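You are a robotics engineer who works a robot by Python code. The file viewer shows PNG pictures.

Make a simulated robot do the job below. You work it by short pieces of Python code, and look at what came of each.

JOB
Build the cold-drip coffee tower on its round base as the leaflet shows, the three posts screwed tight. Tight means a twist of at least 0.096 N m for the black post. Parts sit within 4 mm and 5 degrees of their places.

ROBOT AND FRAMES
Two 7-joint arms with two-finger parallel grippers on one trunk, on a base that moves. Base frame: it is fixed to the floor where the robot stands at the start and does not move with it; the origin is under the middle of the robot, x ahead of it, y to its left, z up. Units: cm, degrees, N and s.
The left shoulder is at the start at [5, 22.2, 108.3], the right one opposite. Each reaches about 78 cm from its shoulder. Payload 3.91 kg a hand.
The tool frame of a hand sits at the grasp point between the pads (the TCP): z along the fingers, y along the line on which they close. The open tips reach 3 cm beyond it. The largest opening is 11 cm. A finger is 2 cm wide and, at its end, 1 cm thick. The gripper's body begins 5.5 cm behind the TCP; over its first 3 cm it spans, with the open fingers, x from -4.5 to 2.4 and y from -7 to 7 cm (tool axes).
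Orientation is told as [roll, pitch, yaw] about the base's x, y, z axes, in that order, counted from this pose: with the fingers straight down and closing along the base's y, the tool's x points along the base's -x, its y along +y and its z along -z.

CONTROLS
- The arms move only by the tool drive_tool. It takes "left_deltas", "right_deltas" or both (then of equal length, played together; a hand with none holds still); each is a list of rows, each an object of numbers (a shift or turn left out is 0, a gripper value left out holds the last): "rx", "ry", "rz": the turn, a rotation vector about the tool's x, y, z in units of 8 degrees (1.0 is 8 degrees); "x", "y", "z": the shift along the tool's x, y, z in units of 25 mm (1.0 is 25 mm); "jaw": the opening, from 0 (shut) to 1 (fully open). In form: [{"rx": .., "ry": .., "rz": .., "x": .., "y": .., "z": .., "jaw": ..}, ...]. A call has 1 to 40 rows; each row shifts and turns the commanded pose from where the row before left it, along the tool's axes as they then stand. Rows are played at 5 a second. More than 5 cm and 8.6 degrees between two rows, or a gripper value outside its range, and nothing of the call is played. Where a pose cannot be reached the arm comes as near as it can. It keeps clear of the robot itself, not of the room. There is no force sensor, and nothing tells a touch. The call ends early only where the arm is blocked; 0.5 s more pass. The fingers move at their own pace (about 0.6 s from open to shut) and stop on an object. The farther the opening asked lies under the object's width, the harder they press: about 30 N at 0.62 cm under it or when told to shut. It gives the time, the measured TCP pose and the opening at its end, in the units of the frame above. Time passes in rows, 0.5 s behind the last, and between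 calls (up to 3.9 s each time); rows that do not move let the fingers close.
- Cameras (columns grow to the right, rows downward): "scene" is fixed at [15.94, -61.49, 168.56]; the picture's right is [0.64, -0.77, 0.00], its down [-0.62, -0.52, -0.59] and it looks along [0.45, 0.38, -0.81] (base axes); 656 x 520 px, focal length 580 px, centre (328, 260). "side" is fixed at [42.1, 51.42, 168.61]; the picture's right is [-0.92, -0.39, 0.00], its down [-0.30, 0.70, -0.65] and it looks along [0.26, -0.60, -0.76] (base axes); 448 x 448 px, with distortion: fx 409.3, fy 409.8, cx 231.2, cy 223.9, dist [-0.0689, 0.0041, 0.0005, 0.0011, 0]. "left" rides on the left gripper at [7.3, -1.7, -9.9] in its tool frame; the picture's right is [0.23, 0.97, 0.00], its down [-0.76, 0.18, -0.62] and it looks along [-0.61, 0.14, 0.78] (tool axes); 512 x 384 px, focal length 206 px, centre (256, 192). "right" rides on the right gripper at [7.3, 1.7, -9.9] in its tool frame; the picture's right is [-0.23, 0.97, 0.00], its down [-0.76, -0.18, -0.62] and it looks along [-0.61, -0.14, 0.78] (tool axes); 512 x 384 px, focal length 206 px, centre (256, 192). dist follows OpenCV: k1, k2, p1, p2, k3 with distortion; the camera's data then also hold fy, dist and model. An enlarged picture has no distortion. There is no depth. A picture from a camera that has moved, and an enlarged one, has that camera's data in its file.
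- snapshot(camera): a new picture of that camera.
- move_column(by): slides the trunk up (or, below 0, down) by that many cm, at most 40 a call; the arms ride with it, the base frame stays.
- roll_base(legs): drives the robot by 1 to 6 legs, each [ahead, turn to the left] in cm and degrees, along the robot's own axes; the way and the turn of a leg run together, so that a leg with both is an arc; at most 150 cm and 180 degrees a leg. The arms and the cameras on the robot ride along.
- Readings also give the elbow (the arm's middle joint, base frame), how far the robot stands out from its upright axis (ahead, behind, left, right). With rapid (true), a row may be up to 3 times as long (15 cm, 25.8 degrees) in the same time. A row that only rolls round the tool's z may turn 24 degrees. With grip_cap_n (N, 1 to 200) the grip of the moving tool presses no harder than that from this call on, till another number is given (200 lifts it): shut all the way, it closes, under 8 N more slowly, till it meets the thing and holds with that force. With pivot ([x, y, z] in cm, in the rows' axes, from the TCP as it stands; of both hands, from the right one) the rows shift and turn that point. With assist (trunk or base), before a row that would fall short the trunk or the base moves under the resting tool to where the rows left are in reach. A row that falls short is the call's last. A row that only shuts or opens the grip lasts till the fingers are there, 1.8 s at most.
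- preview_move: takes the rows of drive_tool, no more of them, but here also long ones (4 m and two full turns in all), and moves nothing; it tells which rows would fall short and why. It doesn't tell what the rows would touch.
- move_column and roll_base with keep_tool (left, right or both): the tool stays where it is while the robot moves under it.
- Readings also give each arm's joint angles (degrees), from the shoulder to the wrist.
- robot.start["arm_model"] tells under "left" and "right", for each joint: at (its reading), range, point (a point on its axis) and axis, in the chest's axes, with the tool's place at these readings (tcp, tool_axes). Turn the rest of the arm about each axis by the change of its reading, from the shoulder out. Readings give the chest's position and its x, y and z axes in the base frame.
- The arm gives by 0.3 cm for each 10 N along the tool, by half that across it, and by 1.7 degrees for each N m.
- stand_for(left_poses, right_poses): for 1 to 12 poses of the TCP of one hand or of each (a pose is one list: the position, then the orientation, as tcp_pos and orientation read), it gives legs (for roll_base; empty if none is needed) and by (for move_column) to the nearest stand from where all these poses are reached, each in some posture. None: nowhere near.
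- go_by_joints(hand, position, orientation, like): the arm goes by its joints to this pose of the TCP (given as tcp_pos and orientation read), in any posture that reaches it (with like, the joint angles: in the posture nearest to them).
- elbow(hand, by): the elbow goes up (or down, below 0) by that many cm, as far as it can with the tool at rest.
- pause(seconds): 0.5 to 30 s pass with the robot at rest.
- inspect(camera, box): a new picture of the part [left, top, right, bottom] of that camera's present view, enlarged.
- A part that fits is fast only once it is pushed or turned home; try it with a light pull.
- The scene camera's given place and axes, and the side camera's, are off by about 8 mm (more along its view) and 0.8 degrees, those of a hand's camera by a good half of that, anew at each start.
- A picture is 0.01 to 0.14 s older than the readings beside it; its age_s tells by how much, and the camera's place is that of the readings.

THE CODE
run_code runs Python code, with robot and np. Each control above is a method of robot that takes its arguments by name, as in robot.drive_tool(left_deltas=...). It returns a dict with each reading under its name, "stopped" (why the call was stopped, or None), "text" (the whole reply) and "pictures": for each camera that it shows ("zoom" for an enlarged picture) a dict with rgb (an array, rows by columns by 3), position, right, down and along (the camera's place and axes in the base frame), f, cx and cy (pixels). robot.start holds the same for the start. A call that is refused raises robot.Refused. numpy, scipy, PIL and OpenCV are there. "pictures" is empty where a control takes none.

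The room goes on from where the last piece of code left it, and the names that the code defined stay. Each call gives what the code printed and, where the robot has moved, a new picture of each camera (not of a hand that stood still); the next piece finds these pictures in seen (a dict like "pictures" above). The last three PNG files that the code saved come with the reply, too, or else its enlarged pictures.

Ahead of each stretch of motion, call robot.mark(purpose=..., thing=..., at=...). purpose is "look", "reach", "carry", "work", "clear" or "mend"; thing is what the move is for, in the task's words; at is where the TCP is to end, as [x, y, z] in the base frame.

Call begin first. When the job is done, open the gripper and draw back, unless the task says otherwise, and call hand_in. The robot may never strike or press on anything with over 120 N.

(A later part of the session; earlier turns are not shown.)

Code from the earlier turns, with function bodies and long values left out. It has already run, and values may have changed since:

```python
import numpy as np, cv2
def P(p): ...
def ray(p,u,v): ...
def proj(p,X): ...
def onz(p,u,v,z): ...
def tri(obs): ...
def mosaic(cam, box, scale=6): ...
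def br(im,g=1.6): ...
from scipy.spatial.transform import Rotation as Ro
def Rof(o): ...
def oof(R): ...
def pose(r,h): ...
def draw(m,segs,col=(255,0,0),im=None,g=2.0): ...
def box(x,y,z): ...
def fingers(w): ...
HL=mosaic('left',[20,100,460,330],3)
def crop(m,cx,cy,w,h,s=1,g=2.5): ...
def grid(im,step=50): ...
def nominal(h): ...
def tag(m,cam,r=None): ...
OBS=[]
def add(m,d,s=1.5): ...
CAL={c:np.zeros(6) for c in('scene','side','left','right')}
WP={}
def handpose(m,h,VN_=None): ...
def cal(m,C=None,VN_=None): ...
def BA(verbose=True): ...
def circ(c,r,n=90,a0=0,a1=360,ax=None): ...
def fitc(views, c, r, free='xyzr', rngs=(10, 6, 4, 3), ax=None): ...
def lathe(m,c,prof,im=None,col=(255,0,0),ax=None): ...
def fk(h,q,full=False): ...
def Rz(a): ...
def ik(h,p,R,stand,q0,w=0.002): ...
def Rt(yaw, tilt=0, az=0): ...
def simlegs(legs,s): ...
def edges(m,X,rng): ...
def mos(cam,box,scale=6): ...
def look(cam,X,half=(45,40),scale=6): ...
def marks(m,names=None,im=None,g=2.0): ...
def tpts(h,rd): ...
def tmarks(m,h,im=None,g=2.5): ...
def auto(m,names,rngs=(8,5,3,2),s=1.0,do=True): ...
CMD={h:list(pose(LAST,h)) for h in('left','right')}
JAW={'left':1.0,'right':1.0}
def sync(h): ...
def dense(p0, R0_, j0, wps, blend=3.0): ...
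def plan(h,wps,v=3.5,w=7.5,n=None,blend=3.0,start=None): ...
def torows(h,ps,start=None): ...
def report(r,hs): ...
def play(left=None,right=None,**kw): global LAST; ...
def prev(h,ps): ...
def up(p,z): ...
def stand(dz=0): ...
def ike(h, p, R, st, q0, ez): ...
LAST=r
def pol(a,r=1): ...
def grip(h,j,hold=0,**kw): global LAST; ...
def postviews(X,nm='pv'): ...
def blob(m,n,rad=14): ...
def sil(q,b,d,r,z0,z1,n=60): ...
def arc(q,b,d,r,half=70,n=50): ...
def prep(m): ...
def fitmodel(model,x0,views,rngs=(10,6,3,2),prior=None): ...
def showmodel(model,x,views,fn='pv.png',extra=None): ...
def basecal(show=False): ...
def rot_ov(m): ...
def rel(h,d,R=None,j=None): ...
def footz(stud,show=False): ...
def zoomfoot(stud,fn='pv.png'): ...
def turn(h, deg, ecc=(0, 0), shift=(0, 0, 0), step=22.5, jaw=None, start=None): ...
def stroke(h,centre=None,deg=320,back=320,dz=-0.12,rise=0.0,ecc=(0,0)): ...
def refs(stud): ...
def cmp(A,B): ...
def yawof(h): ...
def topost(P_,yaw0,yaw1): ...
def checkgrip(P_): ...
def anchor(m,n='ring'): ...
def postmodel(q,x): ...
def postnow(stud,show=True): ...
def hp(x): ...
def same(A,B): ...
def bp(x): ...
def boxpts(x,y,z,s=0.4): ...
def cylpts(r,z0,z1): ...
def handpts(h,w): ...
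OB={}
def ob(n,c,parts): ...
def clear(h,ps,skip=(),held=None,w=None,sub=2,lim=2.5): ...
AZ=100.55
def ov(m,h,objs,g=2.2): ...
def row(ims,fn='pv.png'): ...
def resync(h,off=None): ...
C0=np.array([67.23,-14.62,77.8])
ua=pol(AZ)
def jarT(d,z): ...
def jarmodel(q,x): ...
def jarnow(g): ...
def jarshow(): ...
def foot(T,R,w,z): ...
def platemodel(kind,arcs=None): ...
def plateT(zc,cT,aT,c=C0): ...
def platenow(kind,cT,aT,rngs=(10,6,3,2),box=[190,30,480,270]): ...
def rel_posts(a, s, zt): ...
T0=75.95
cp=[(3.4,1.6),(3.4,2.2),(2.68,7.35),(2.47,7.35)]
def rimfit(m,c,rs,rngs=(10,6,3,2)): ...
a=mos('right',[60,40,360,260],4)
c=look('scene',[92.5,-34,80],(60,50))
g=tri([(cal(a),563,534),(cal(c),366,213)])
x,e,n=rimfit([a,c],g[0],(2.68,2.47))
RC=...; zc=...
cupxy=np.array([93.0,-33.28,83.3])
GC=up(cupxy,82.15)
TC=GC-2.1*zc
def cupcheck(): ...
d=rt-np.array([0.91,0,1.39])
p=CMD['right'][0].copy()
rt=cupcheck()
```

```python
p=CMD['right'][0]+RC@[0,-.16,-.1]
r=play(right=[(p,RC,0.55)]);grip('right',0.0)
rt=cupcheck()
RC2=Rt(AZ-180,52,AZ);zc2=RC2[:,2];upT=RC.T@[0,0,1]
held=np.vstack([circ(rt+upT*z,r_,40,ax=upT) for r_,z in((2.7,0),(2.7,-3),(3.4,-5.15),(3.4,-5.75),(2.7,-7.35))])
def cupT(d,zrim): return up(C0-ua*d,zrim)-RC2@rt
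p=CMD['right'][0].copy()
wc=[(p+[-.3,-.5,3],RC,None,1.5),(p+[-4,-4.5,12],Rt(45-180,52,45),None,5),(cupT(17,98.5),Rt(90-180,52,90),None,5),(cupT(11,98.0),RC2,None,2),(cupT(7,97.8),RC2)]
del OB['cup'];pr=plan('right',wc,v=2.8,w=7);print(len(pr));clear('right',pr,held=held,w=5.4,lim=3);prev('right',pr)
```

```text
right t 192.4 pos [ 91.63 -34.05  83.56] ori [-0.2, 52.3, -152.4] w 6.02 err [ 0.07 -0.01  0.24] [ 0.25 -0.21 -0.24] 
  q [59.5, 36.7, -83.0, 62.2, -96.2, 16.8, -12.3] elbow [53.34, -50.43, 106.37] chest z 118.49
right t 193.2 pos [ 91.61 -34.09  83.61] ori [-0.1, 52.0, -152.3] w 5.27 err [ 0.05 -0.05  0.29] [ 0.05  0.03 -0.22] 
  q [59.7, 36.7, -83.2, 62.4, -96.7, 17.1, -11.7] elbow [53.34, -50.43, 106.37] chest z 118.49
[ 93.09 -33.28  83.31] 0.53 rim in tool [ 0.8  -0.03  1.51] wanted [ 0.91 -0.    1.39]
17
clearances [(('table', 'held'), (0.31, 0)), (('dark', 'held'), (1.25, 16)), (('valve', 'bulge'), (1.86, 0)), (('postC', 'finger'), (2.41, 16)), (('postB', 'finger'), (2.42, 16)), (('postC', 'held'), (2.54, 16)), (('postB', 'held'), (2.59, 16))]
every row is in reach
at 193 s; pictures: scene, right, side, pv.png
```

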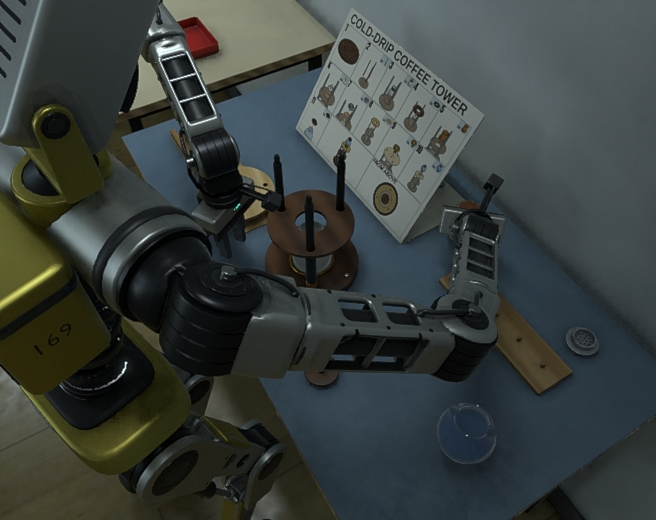

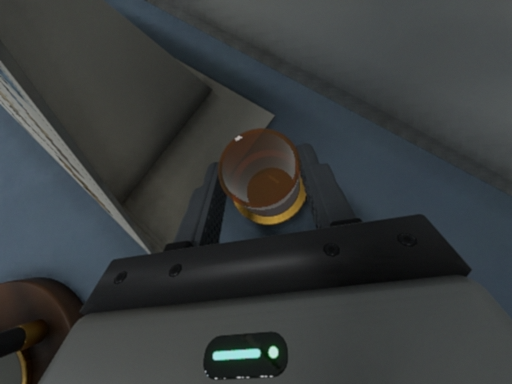

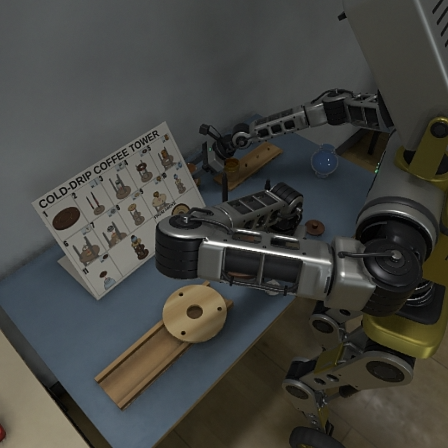

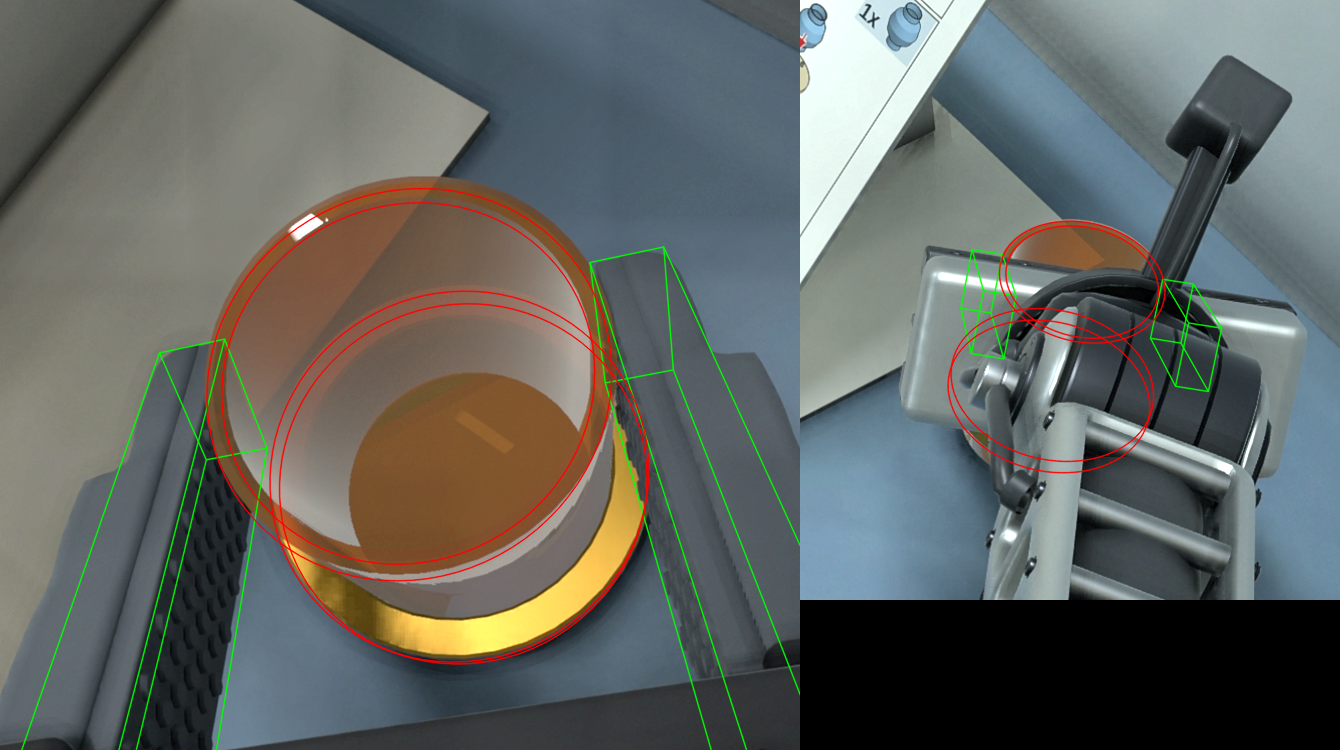

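```python
resync('right',[.05,-.05,.2]);p=CMD['right'][0].copy()
wc=[(p+[-.3,-.5,3],RC,None,1.5),(p+[-4,-4.5,12],Rt(45-180,52,45),None,5),(cupT(17,98.7),Rt(90-180,52,90),None,5),(cupT(11,98.2),RC2,None,2),(cupT(6.5,98.0),RC2)]
pr=plan('right',wc,v=2.6,w=6.5)
robot.mark(purpose='carry',thing='amber cup',at=cupT(0,94.95).round(1).tolist())
r=play(right=pr+[pr[-1]])
def cupmodel(q,x):
    d=np.array([x[3]/10,x[4]/10,1.]);d/=np.linalg.norm(d);b=x[:3]
    o=[circ(b,2.68,100,ax=d),circ(b,2.47,100,ax=d)]
    o+=[arc(q,b-5.15*d,d,2.7,50)] if q['cam']=='right' else [arc(q,b-5.75*d,d,3.38,80)]
    return o
def cupnow():
    p,R=pose(LAST,'right');g=p+R@rt
    a=look('right',g,(75,70),5);c=look('scene',g-[0,0,3],(50,50))
    x,e,n=fitmodel(cupmodel,[*g,0,0],[a,c],rngs=(8,5,3,2));d=x[:3]-C0
    print('by reading',g.round(2),'fit',np.round(x,2).tolist(),e,'along',(d@ua).round(2),'lateral',(d@pol(AZ+90)).round(2))
    showmodel(cupmodel,x,[a,c],extra=[circ(up(C0,89.2),2.85)]);return x
x=cupnow()
```

```text
right t 197.2 pos [ 68.8  -22.23  98.26] ori [-0.5, 52.2, -80.1] w 5.27 err [ 0.04  0.43 -0.04] [ 0.14  0.34 -0.26] 
  q [62.6, 51.0, -70.0, 101.4, -60.3, 65.1, -66.4] elbow [49.6, -55.69, 109.62] chest z 118.35
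by reading [ 68.47 -20.58  97.96] fit [68.46, -20.63, 98.05, -0.09, 0.01] 0.85 along -6.14 lateral -0.11
at 197 s; pictures: scene, right, side, pv.png
```

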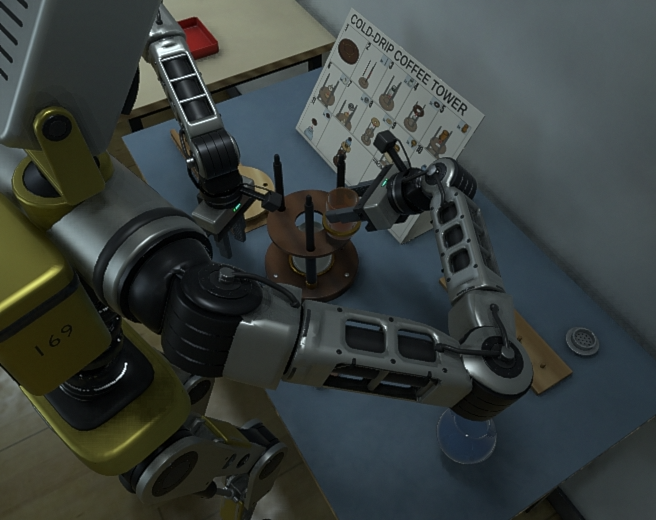

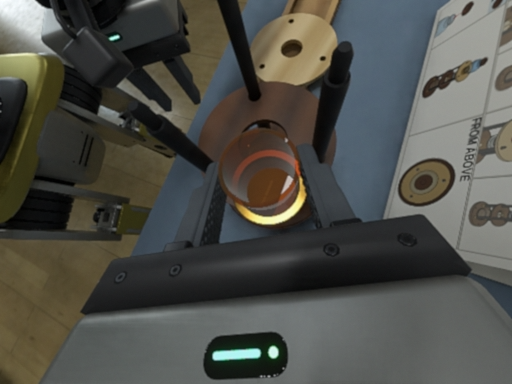

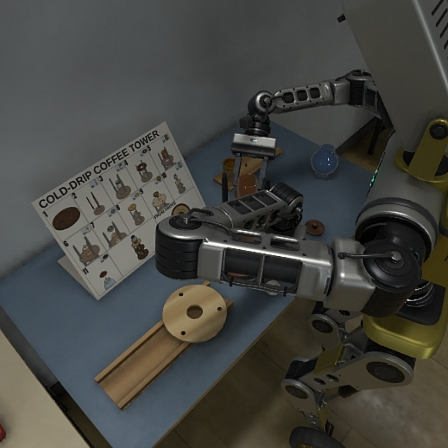

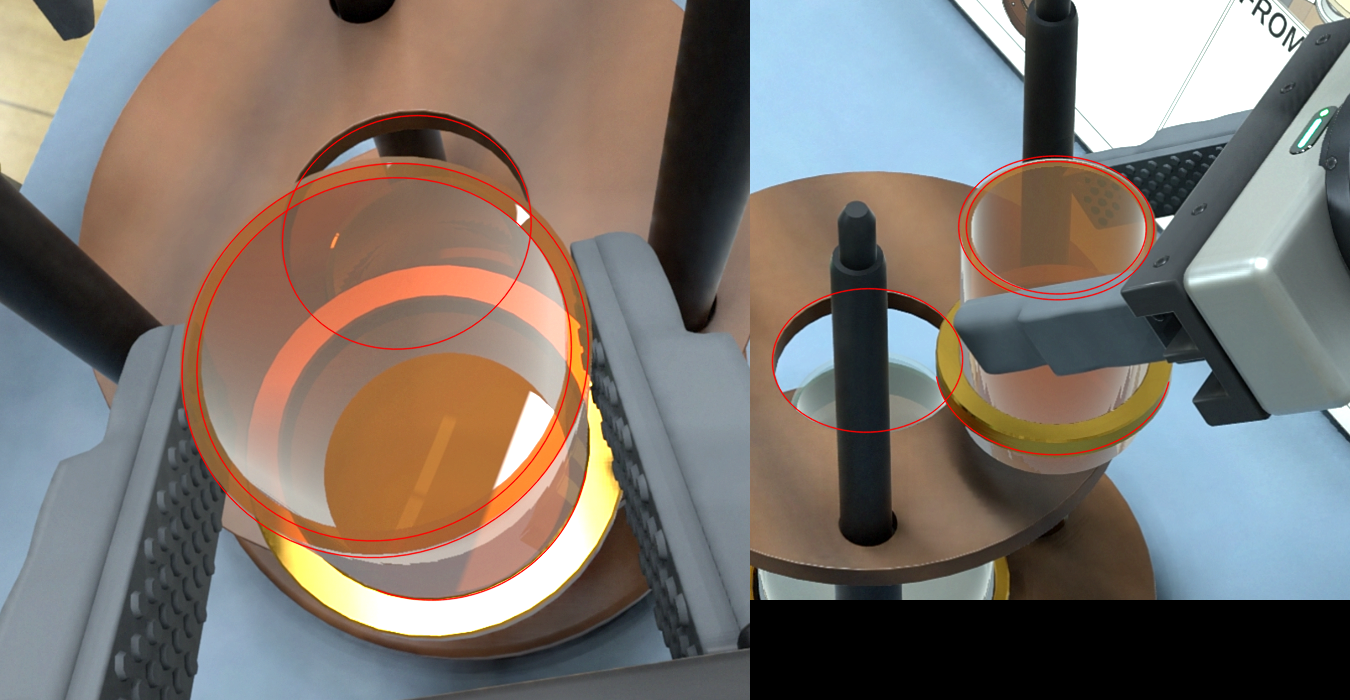

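```python
lat=pol(AZ+90)*0.1
p=CMD['right'][0].copy();e=p+ua*6.2+lat
r=play(right=plan('right',[(p+ua*1.2+lat,RC2),(e,RC2,None,0.5),(e+[0,0,-1.05],RC2)],v=1.2,blend=0.5))
x=cupnow()
```

```text
right t 199.1 pos [ 67.54 -16.52  97.19] ori [-0.4, 52.3, -80.1] w 5.27 err [ 0.02  0.06 -0.06] [ 0.25  0.29 -0.33] 
  q [64.0, 44.7, -74.6, 104.5, -65.9, 57.9, -58.6] elbow [51.57, -53.47, 109.11] chest z 118.29
by reading [ 67.21 -14.87  96.89] fit [67.27, -14.88, 96.97, 0.0, 0.07] 0.75 along -0.26 lateral 0.01
at 199 s; pictures: scene, right, side, pv.png
```

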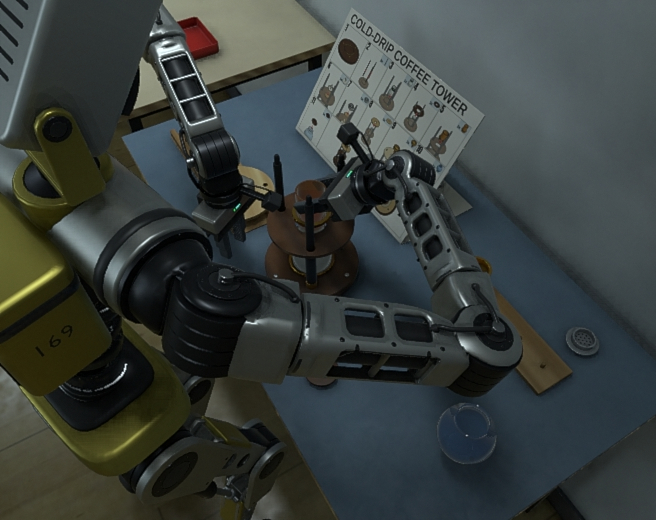

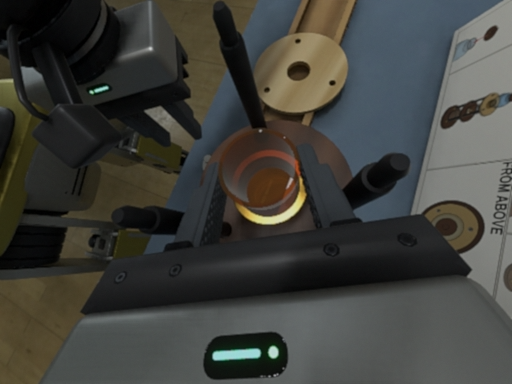

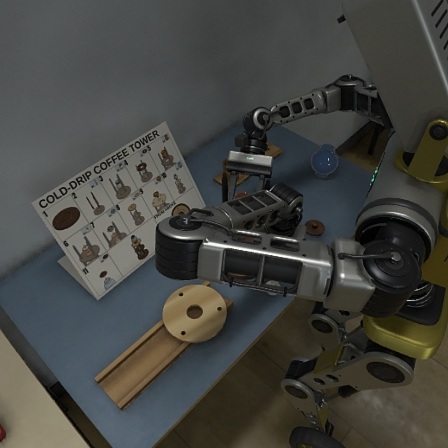

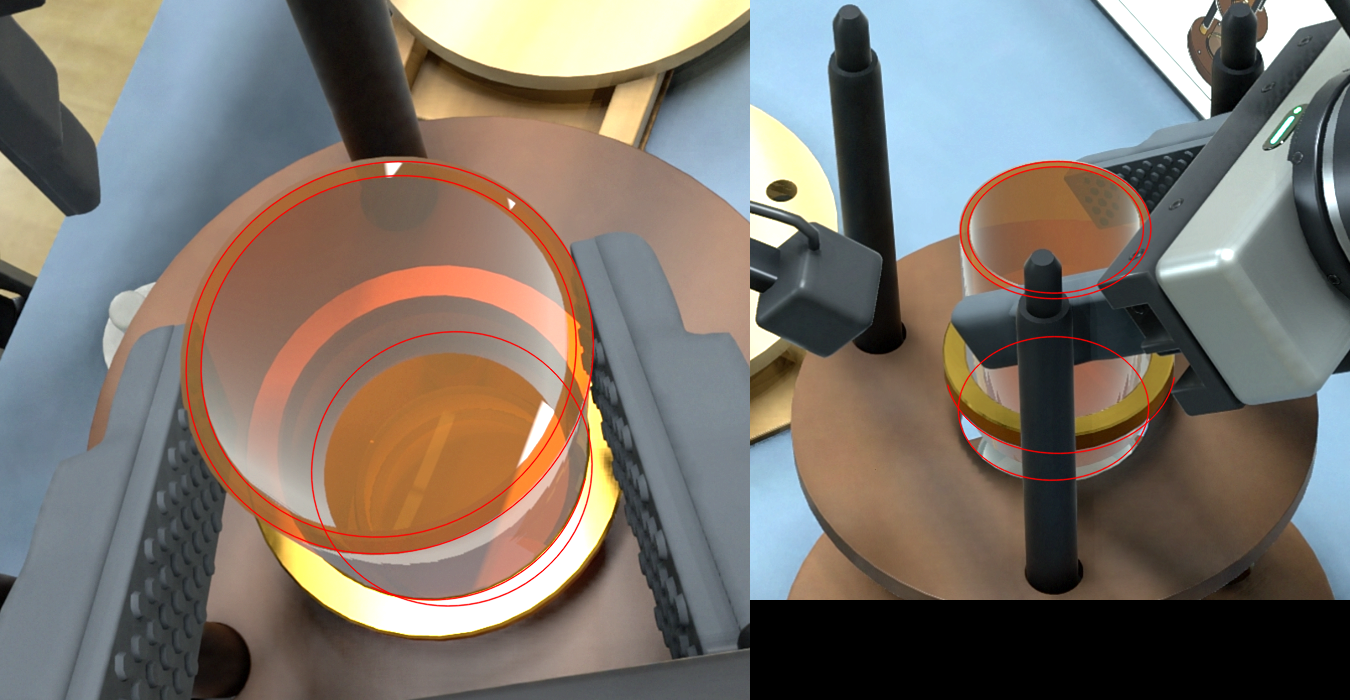

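```python
p=CMD['right'][0]+ua*0.26
r=play(right=[(p,RC2,0.),(p-[0,0,.1],RC2,0.),(p-[0,0,.35],RC2,0.),(p-[0,0,.6],RC2,0.),(p-[0,0,.8],RC2,0.)])
x=cupnow()
```

```text
right t 200.6 pos [ 67.44 -16.2   96.3 ] ori [-0.4, 52.2, -80.1] w 5.27 err [-0.03  0.13 -0.15] [ 0.15  0.28 -0.33] 
  q [63.2, 44.1, -75.0, 104.1, -66.6, 57.2, -58.9] elbow [51.82, -53.39, 108.51] chest z 118.29
by reading [ 67.11 -14.55  96.  ] fit [67.21, -14.59, 96.15, 0.08, 0.05] 0.74 along 0.04 lateral 0.01
at 201 s; pictures: scene, right, side, pv.png
```

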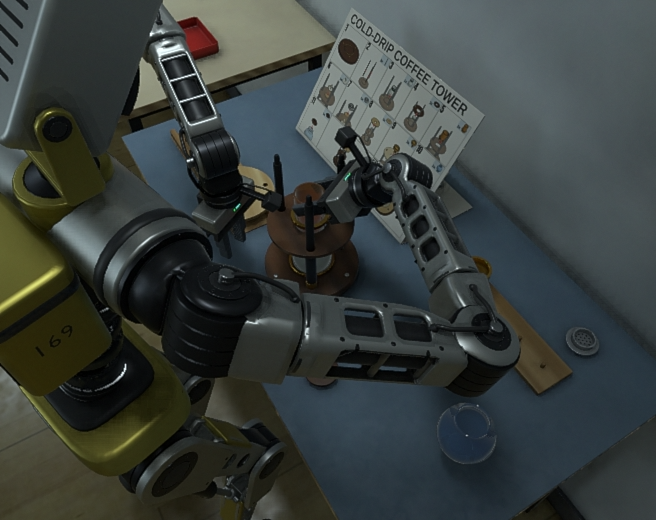

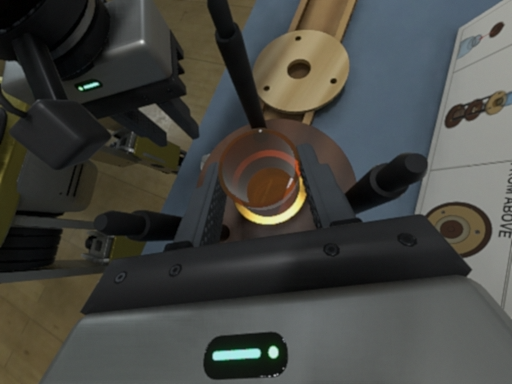

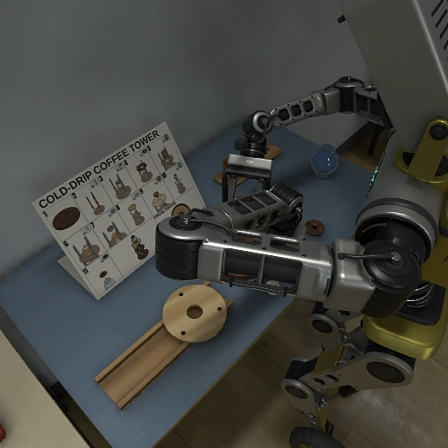

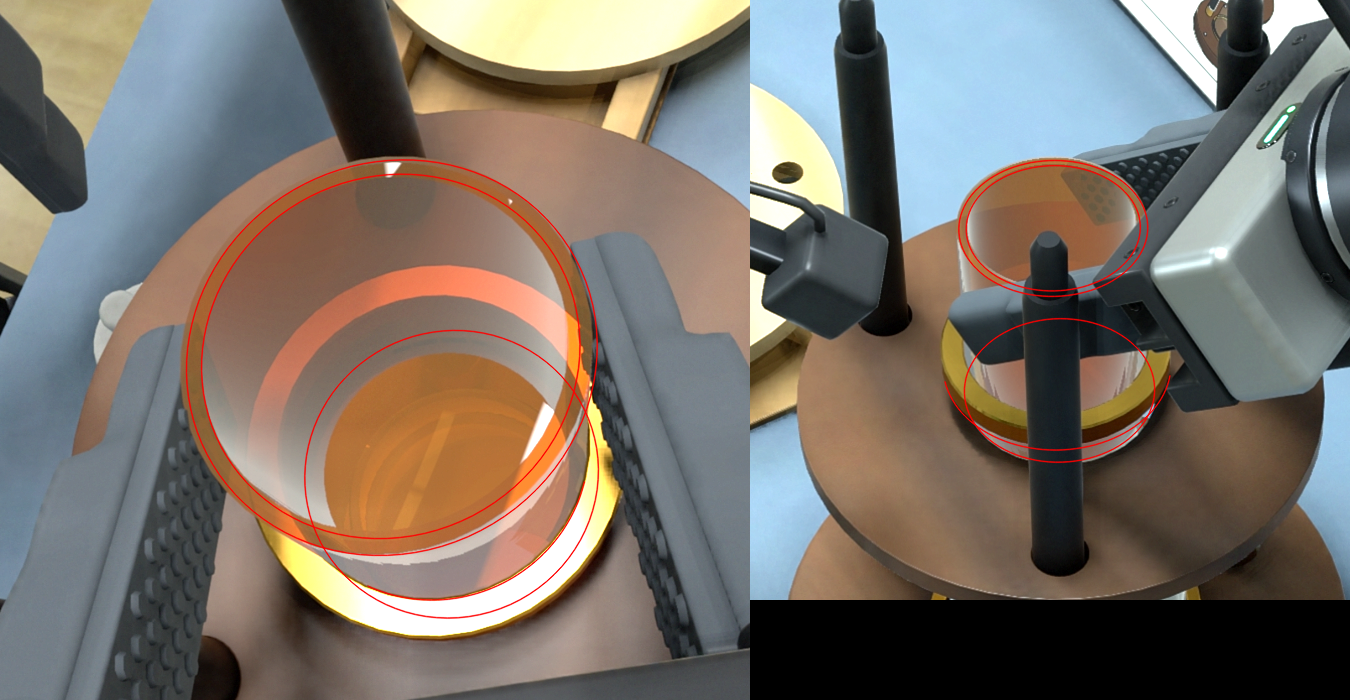

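```python
p=CMD['right'][0].copy()
r=play(right=[(p-[0,0,d],RC2,0.) for d in(.3,.65,.95,1.15,1.25)])
x=cupnow()
SV=mos('side',[235,125,265,155]);SS=mos('scene',[555,315,610,370])
```

```text
right t 202.0 pos [ 67.36 -16.17  95.05] ori [-0.3, 52.3, -80.0] w 5.27 err [-0.11  0.16 -0.15] [ 0.26  0.23 -0.31] 
  q [61.7, 43.9, -75.5, 103.5, -67.3, 56.3, -60.3] elbow [51.54, -53.2, 107.84] chest z 118.29
by reading [ 67.03 -14.52  94.75] fit [67.12, -14.6, 94.92, 0.02, -0.08] 0.61 along 0.04 lateral 0.11
at 202 s; pictures: scene, right, side, pv.png
```

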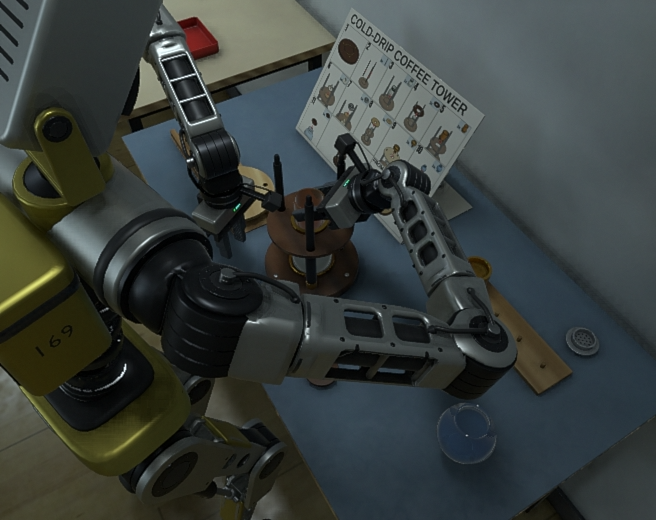

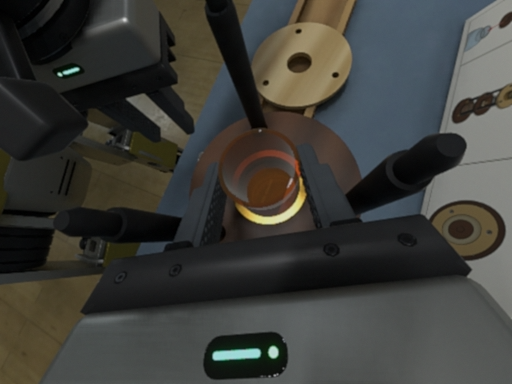

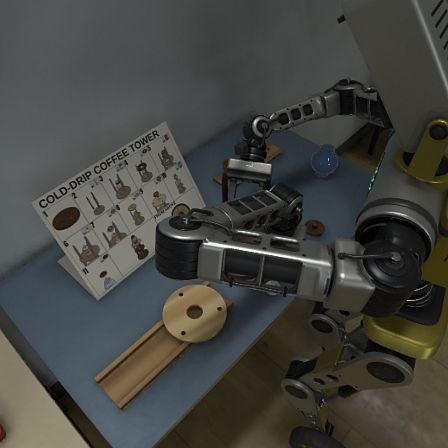

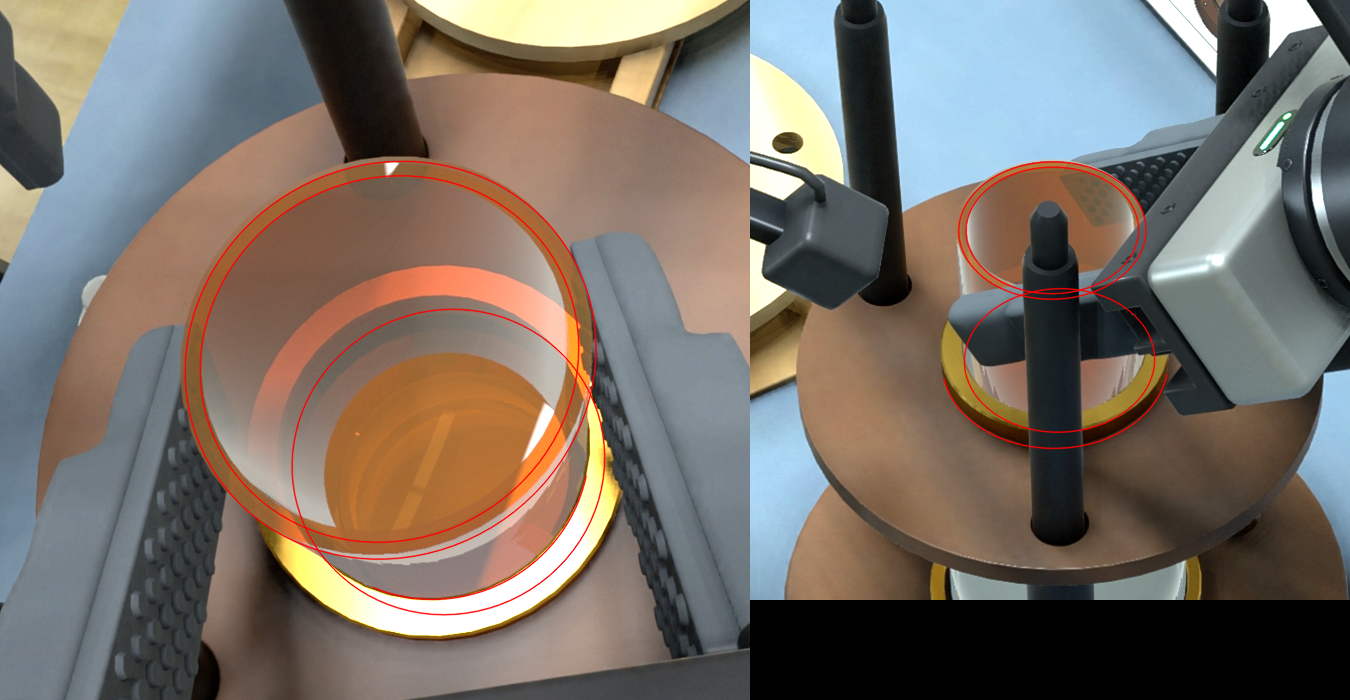

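```python
t,A=nominal('left');t=t+CAL['left'][:3];A=A@Ro.from_rotvec(np.radians(CAL['left'][3:])).as_matrix()
for u,v in[(232,343),(1172,479),(105,531),(1272,648),(92,510),(1281,644)]:
    d=A@np.array([(u-HL['cx'])/HL['f'],(v-HL['cy'])/HL['f'],1]);print((t+d*(2.27-t[0])/d[0]).round(2),end=' ')
print()
S=WP['sieve'];print(S)
f=lambda q,x:[circ([x[0],x[1],x[2]],x[3],100),circ([x[0],x[1],x[2]],x[4],100),circ([x[0],x[1],x[5]],x[6],100)]
x,e,n=fitmodel(f,[S[0],S[1],77.5,2.08,1.85,76.65,2.88],[SV,SS],rngs=(4,3,2));print(x.round(2),e)
vs=[crop(SV,90,90,150,150,4),crop(SS,165,165,260,260,2.3)];showmodel(f,x,vs,extra=[circ(up(x,T0),2.4)])
a=look('left',WP['filt'],(45,45))
def filtmodel(q,x): return [circ(x[:3]-[0,0,2.8],2.19,100),circ(x[:3],0.66,50)]
y,e,n=fitmodel(filtmodel,WP['filt']+[-.25,0,0],[a],rngs=(10,6,3,2));print('filter',y.round(2),e,WP['filt'].round(2),LAST['left_tcp_pos'],CMD['left'][0]);showmodel(filtmodel,y,[a],'f.png')
```

```text
[ 2.27 -5.49 -5.5 ] [ 2.27  5.43 -5.48] [ 2.27 -5.29 -7.49] [ 2.27  5.29 -7.43] [ 2.27 -5.48 -7.34] [ 2.27  5.44 -7.38] 
[ 85.29963765 -63.12277239  77.32632744]
[ 85.27 -63.2   77.54   2.04   1.77  76.47   2.91] 0.46
filter [54.93 -6.77 78.9 ] 0.18 [55.16 -6.87 79.15] [54.97, -6.87, 89.98] [55.16409055 -6.87208756 90.        ]
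at 202 s; pictures: pv.png, f.png
```

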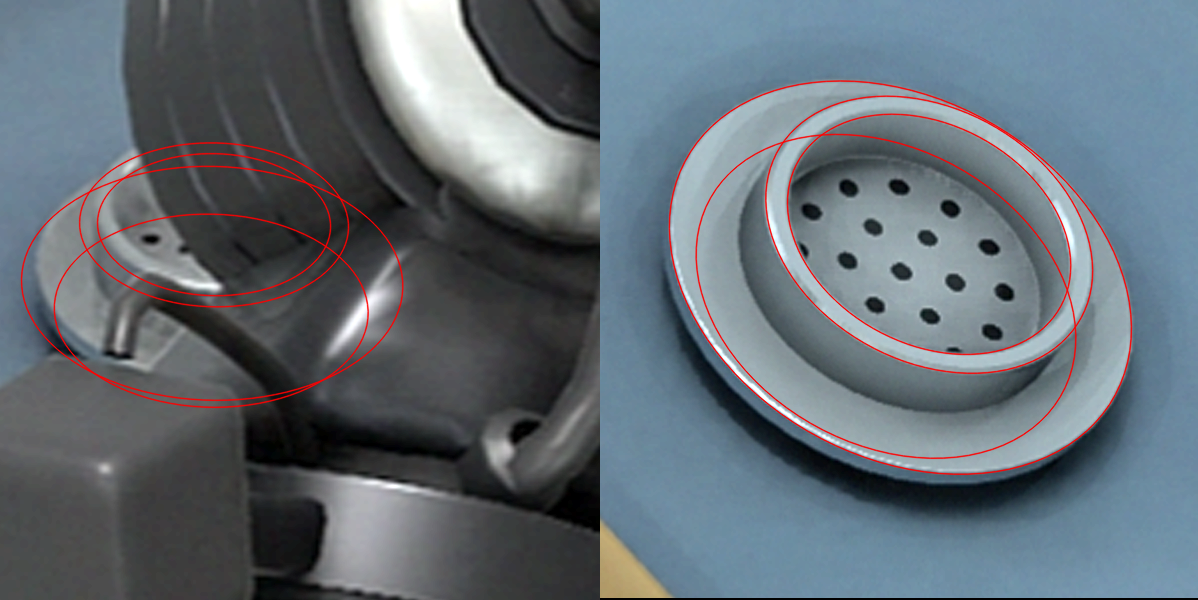

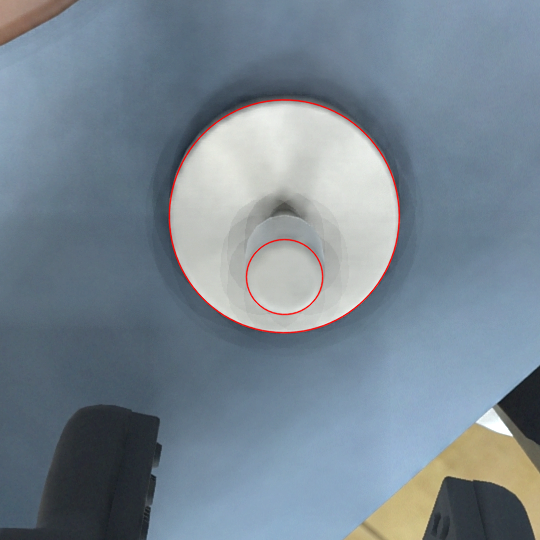

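```python
_hp=handpts
def handpts(h,w):
    D=_hp(h,w);D['body']=boxpts([-2.33,2.33],[-5.47,5.47],[-10.5,-5.5]);D['bulge']=boxpts([-4.5,-2.3],[-1.6,1.6],[-11,-6.3]);return D
WP['sieve']=np.array([85.29,-63.17,77.54]);S=WP['sieve']
ob('sieve',S,[(2.91,T0,76.47),(2.04,76,77.54)]);ob('cup',C0,[(3.4,89.2,89.8),(2.68,89,94.9)])
AS=-22;RS=Rt(AS-180,28,AS);zs=RS[:,2];lowc=RS@[-1,0,3]
TS=up(S-pol(AS,0.25),76.62)-lowc;print(TS,(RS.T@(S-TS)).round(2))
RF=Rt(100.55,4.5,-79.45);F=WP['filt'].copy();kT=np.array([-.15,0,2.05]);TF=F-RF@kT
robot.mark(purpose='clear',thing='amber cup',at=(CMD['right'][0]-zc2*9).round(1).tolist())
grip('right',0.53)
resync('right',[-.05,.1,-.05]);resync('left',[0,-.05,0]);p=CMD['right'][0]
pr=plan('right',[(p-zc2*4+pol(AZ+90)*-.08,RC2,0.53,0.5),(p-zc2*9-ua*2,RC2,0.53,3),([76,-47,97],Rt(45-180,40,45),0.53,8),(TS-4.5*zs+[0,0,1],RS,0.53)],v=3,w=7.5)
pl=[(CMD['left'][0],CMD['left'][1],JAW['left'])]*(len(pr)-9)+plan('left',[(TF+[0,0,2.6],RF,0.3)],n=9)
print(len(pr));clear('right',pr);clear('left',pl+[(TF,RF,.3)]);prev('right',pr+[(TS,RS,.53)])
```

```text
[ 84.57099943 -62.87950491  79.73831434] [-0.35 -0.    2.31]
right t 202.5 pos [ 67.25 -16.12  94.97] ori [0.0, 52.1, -79.6] w 5.87 err [-0.22  0.21 -0.23] [ 0.1   0.02 -0.15] 
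  q [61.8, 43.9, -75.6, 103.7, -67.6, 56.3, -60.1] elbow [51.58, -53.08, 107.64] chest z 118.29
23
clearances [(('cup', 'finger'), (0.13, 0)), (('postC', 'finger'), (0.34, 0)), (('postB', 'finger'), (0.54, 1)), (('postB', 'body'), (1.31, 0)), (('postC', 'body'), (1.31, 0))]
clearances [(('filter', 'finger'), (0.9, 23)), (('dark', 'body'), (1.49, 23)), (('dark', 'cam'), (1.62, 23)), (('table', 'finger'), (2.19, 23)), (('base', 'finger'), (2.41, 23))]
every row is in reach
at 203 s; pictures: scene, right, side
```

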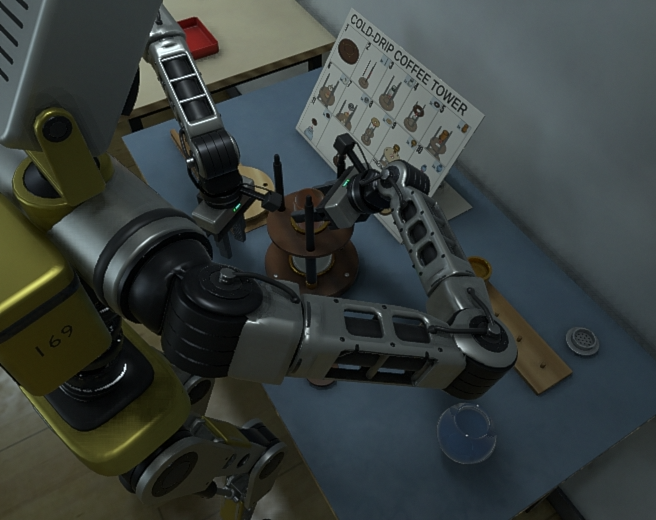

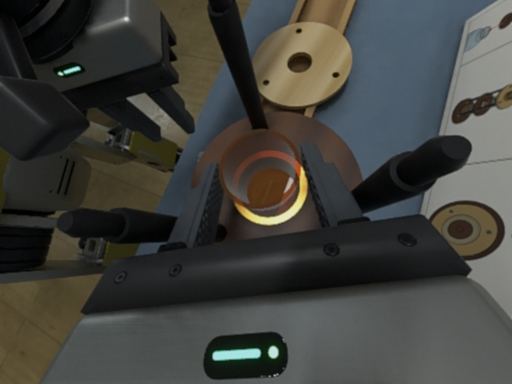

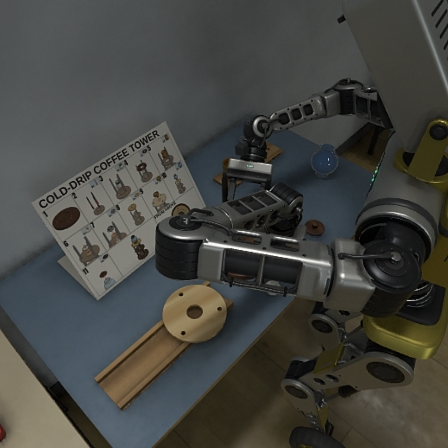

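```python
robot.mark(purpose='reach',thing='white filter',at=TF.round(1).tolist())
r=play(left=pl,right=pr+[pr[-1]])
def filtcheck():
    a=look('left',F-[0,0,1.5],(55,55),5);p,R=handpose(a,'left')
    y,e,n=fitmodel(filtmodel,F+[-.2,0,-.1],[a],rngs=(12,6,3,2));print('filter',y.round(2),e,'knob top in tool',(R.T@(y-p)).round(2))
    c=look('scene',F+[0,0,2],(30,45));row([draw(cal(a),filtmodel(None,y),g=1.6),ov(c,'left',[(F,[(.7,0),(2.2,-2.8)])])]);return R.T@(y-p)
ft=filtcheck()
```

```text
left t 208.3 pos [54.77 -6.91 83.82] ori [0.2, 4.5, 100.6] w 3.24 err [-0.39 -0.05  0.01] [-0.04  0.2   0.03] 
  q [84.9, 21.3, -120.8, 125.4, -116.9, 63.3, 35.3] elbow [63.36, 19.38, 114.86] chest z 118.32
right t 208.3 pos [ 82.41 -62.15  84.65] ori [-0.4, 28.0, 157.9] w 5.87 err [-0.2  -0.06 -0.06] [ 0.33 -0.13  0.09] 
  q [62.6, 57.7, -79.7, 62.9, -111.9, 46.8, 31.7] elbow [46.84, -57.77, 110.58] chest z 118.32
filter [54.97 -6.86 78.99] 0.27 knob top in tool [-0.39 -0.23  4.81]
at 208 s; pictures: scene, right, left, side, pv.png
```

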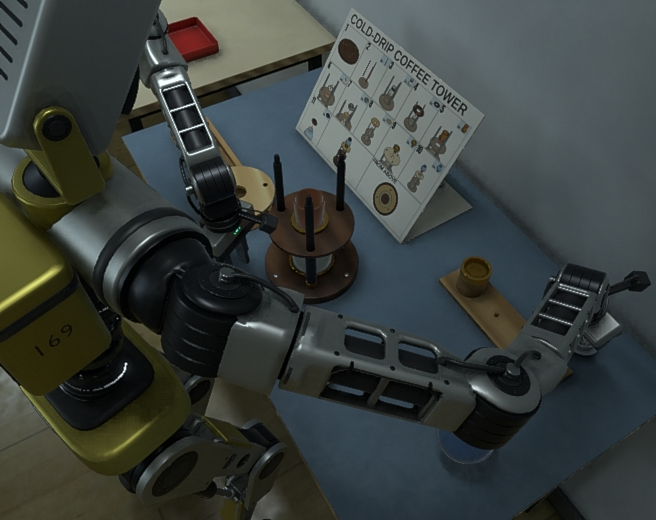

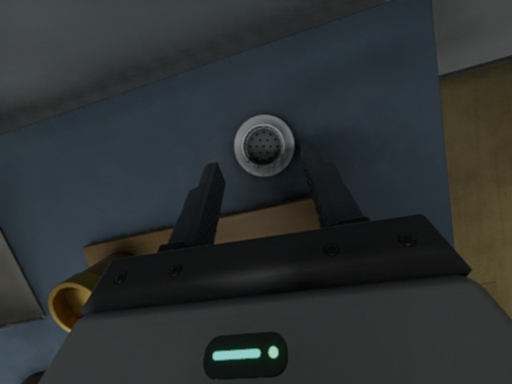

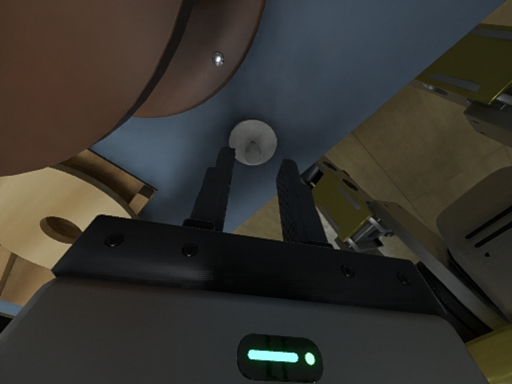

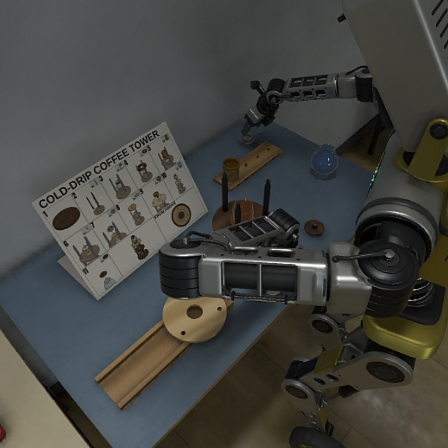

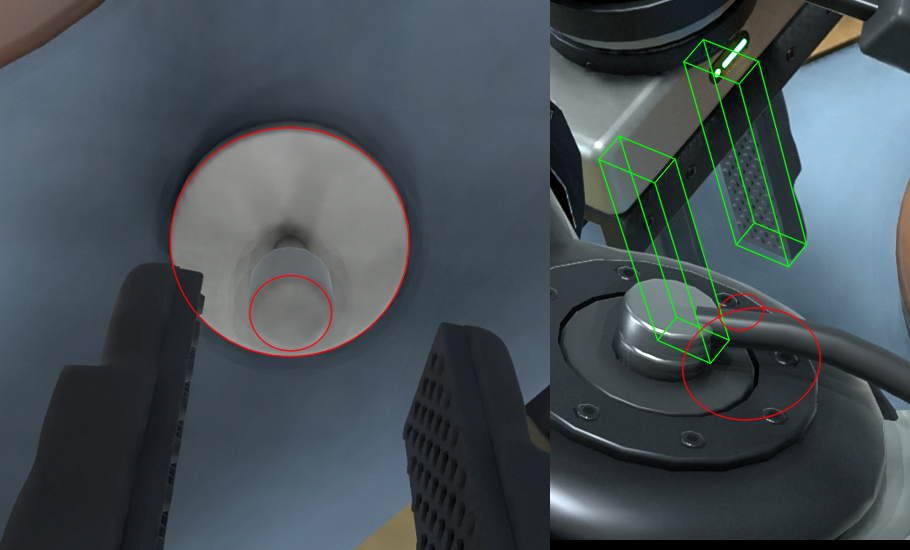

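```python
p=CMD['left'][0].copy();d=RF@np.array([-.2,-.23,2.68])
r=play(left=plan('left',[(p+d*[1,1,.4],RF,0.3),(p+d,RF,0.3)],v=1.0,blend=.5))
ft=filtcheck()
grip('left',0.0,grip_cap_n=12)
ft=filtcheck()
```

```text
left t 209.8 pos [55.13 -6.87 81.06] ori [0.2, 4.5, 100.6] w 3.24 err [-0.26 -0.04 -0.06] [-0.04  0.2   0.03] 
  q [81.6, 20.2, -123.4, 121.4, -120.6, 60.9, 35.1] elbow [63.39, 18.96, 113.33] chest z 118.57
filter [55.15 -6.82 78.93] 0.39 knob top in tool [-0.22 -0.03  2.12]
left t 211.5 pos [55.14 -6.87 81.06] ori [0.2, 4.5, 100.6] w 1.3 err [-0.25 -0.04 -0.06] [-0.04  0.2   0.03] 
  q [81.6, 20.2, -123.4, 121.4, -120.6, 60.9, 35.1] elbow [63.39, 18.96, 113.33] chest z 118.57
filter [55.09 -6.83 79.01] 0.49 knob top in tool [-0.21  0.04  2.04]
at 211 s; pictures: scene, left, side, pv.png
```

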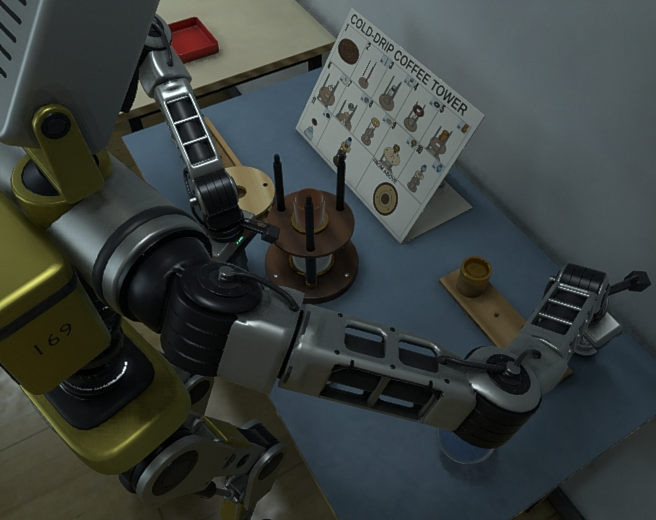

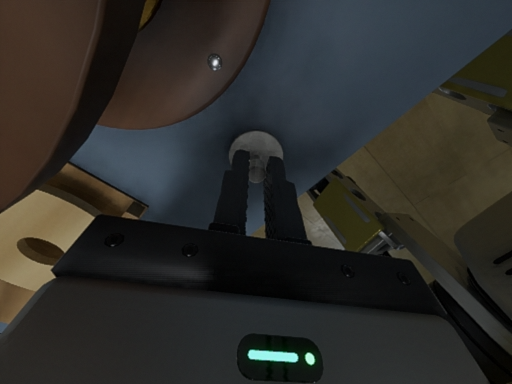

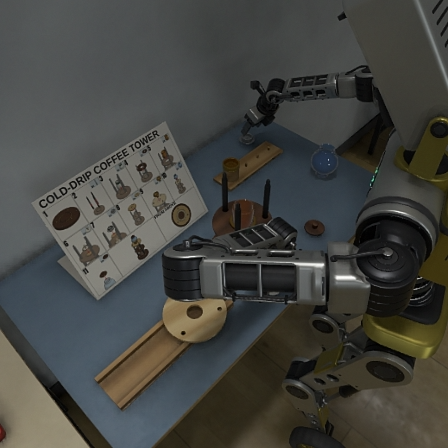

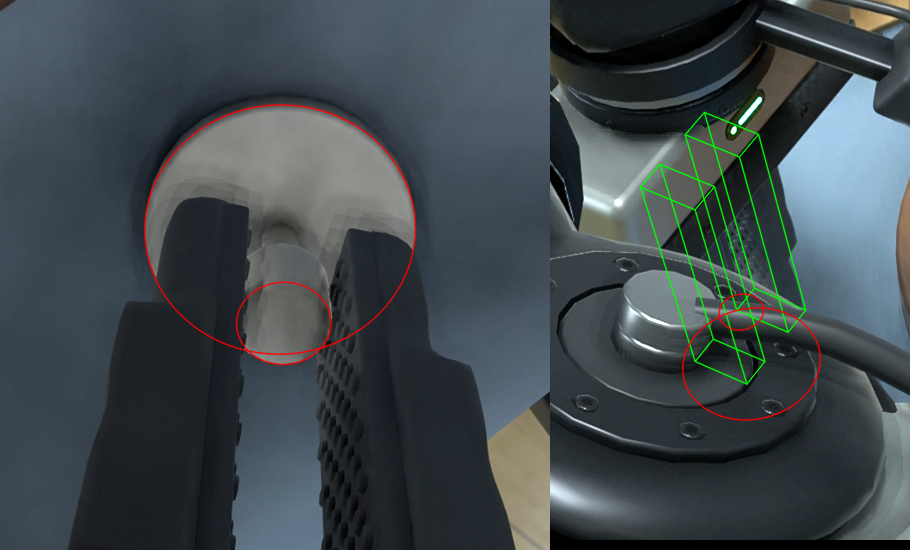

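```python
c=look('scene',up(C0,92),(50,50))
x,e,n=fitmodel(lambda q,x:cupmodel(q,np.array([x[0],x[1],x[2],0,0])),[C0[0],C0[1],94.9],[c],rngs=(5,3,2),prior=np.array([1,1,.02]));print('cup',x.round(2),e);CUP=x.copy()
ft=np.array([-.19,.02,2.0]);upF=RF.T@[0,0,1]
held=np.vstack([circ(ft+upF*z,r_,40,ax=upF) for r_,z in((2.2,-2.8),(2.2,-3.2))]);del OB['filter']
resync('left',[-.1,-.04,-.05]);p=CMD['left'][0].copy();Tf=up(CUP,98.8)-RF@ft
pl=plan('left',[(up(p+[-.3,.2,0],101.5),RF,None,4),(up(Tf,102.2),RF,None,1),(Tf,RF)],v=2.8)
clear('left',pl,held=held,w=1.3);prev('left',pl+[(Tf-[0,0,7.7],RF,0.)])
robot.mark(purpose='carry',thing='white filter',at=(Tf-[0,0,7.5]).round(1).tolist())
r=play(left=pl+[pl[-1]])
def filnow():
    p,R=pose(LAST,'left');k=p+R@ft
    a=look('left',up(CUP,94.9),(100,85),4);c=look('scene',up(CUP,98),(55,60))
    x,e,n=rimfit(a,CUP+[-.15,0,0],(2.68,2.47),rngs=(10,6,3,2));print('rim in reading frame',x.round(2),e,'knob',k.round(2),'knob-rim',(k-x).round(2))
    off=CUP-x
    def hb(m,o):
        pp,RR=handpose(m,'left');return [s@RR.T+pp+o for s in box([-2.3,2.3],[-5.46,5.46],[-7.4,-5.5])+fingers(1.3)]
    row([draw(cal(a),[circ(x,2.68),circ(x,2.47),circ(k-[0,0,2.8],2.19)],g=2.5),draw(cal(c),hb(c,off)+[circ(CUP,2.68),circ(k+off-[0,0,2.8],2.19)],g=2.5)])
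    return k-x
dk=filnow()
```

```text
cup [ 67.44 -14.24  94.36] 0.47
clearances [(('table', 'held'), (0.5, 0)), (('cup', 'held'), (0.7, 14)), (('postA', 'held'), (1.28, 11)), (('dark', 'body'), (1.42, 1)), (('postA', 'finger'), (1.66, 11)), (('dark', 'cam'), (2.07, 0))]
every row is in reach
left t 215.7 pos [ 67.33 -14.53 100.92] ori [0.1, 4.7, 100.5] w 1.3 err [-0.14 -0.26  0.11] [-0.21  0.06 -0.06] 
  q [102.3, 14.0, -100.7, 100.3, -80.0, 75.9, 8.1] elbow [63.68, 15.62, 124.22] chest z 118.4
rim in reading frame [ 67.23 -14.37  94.56] 0.88 knob [ 67.3  -14.51  98.91] knob-rim [ 0.07 -0.14  4.35]
at 216 s; pictures: scene, left, side, pv.png
```

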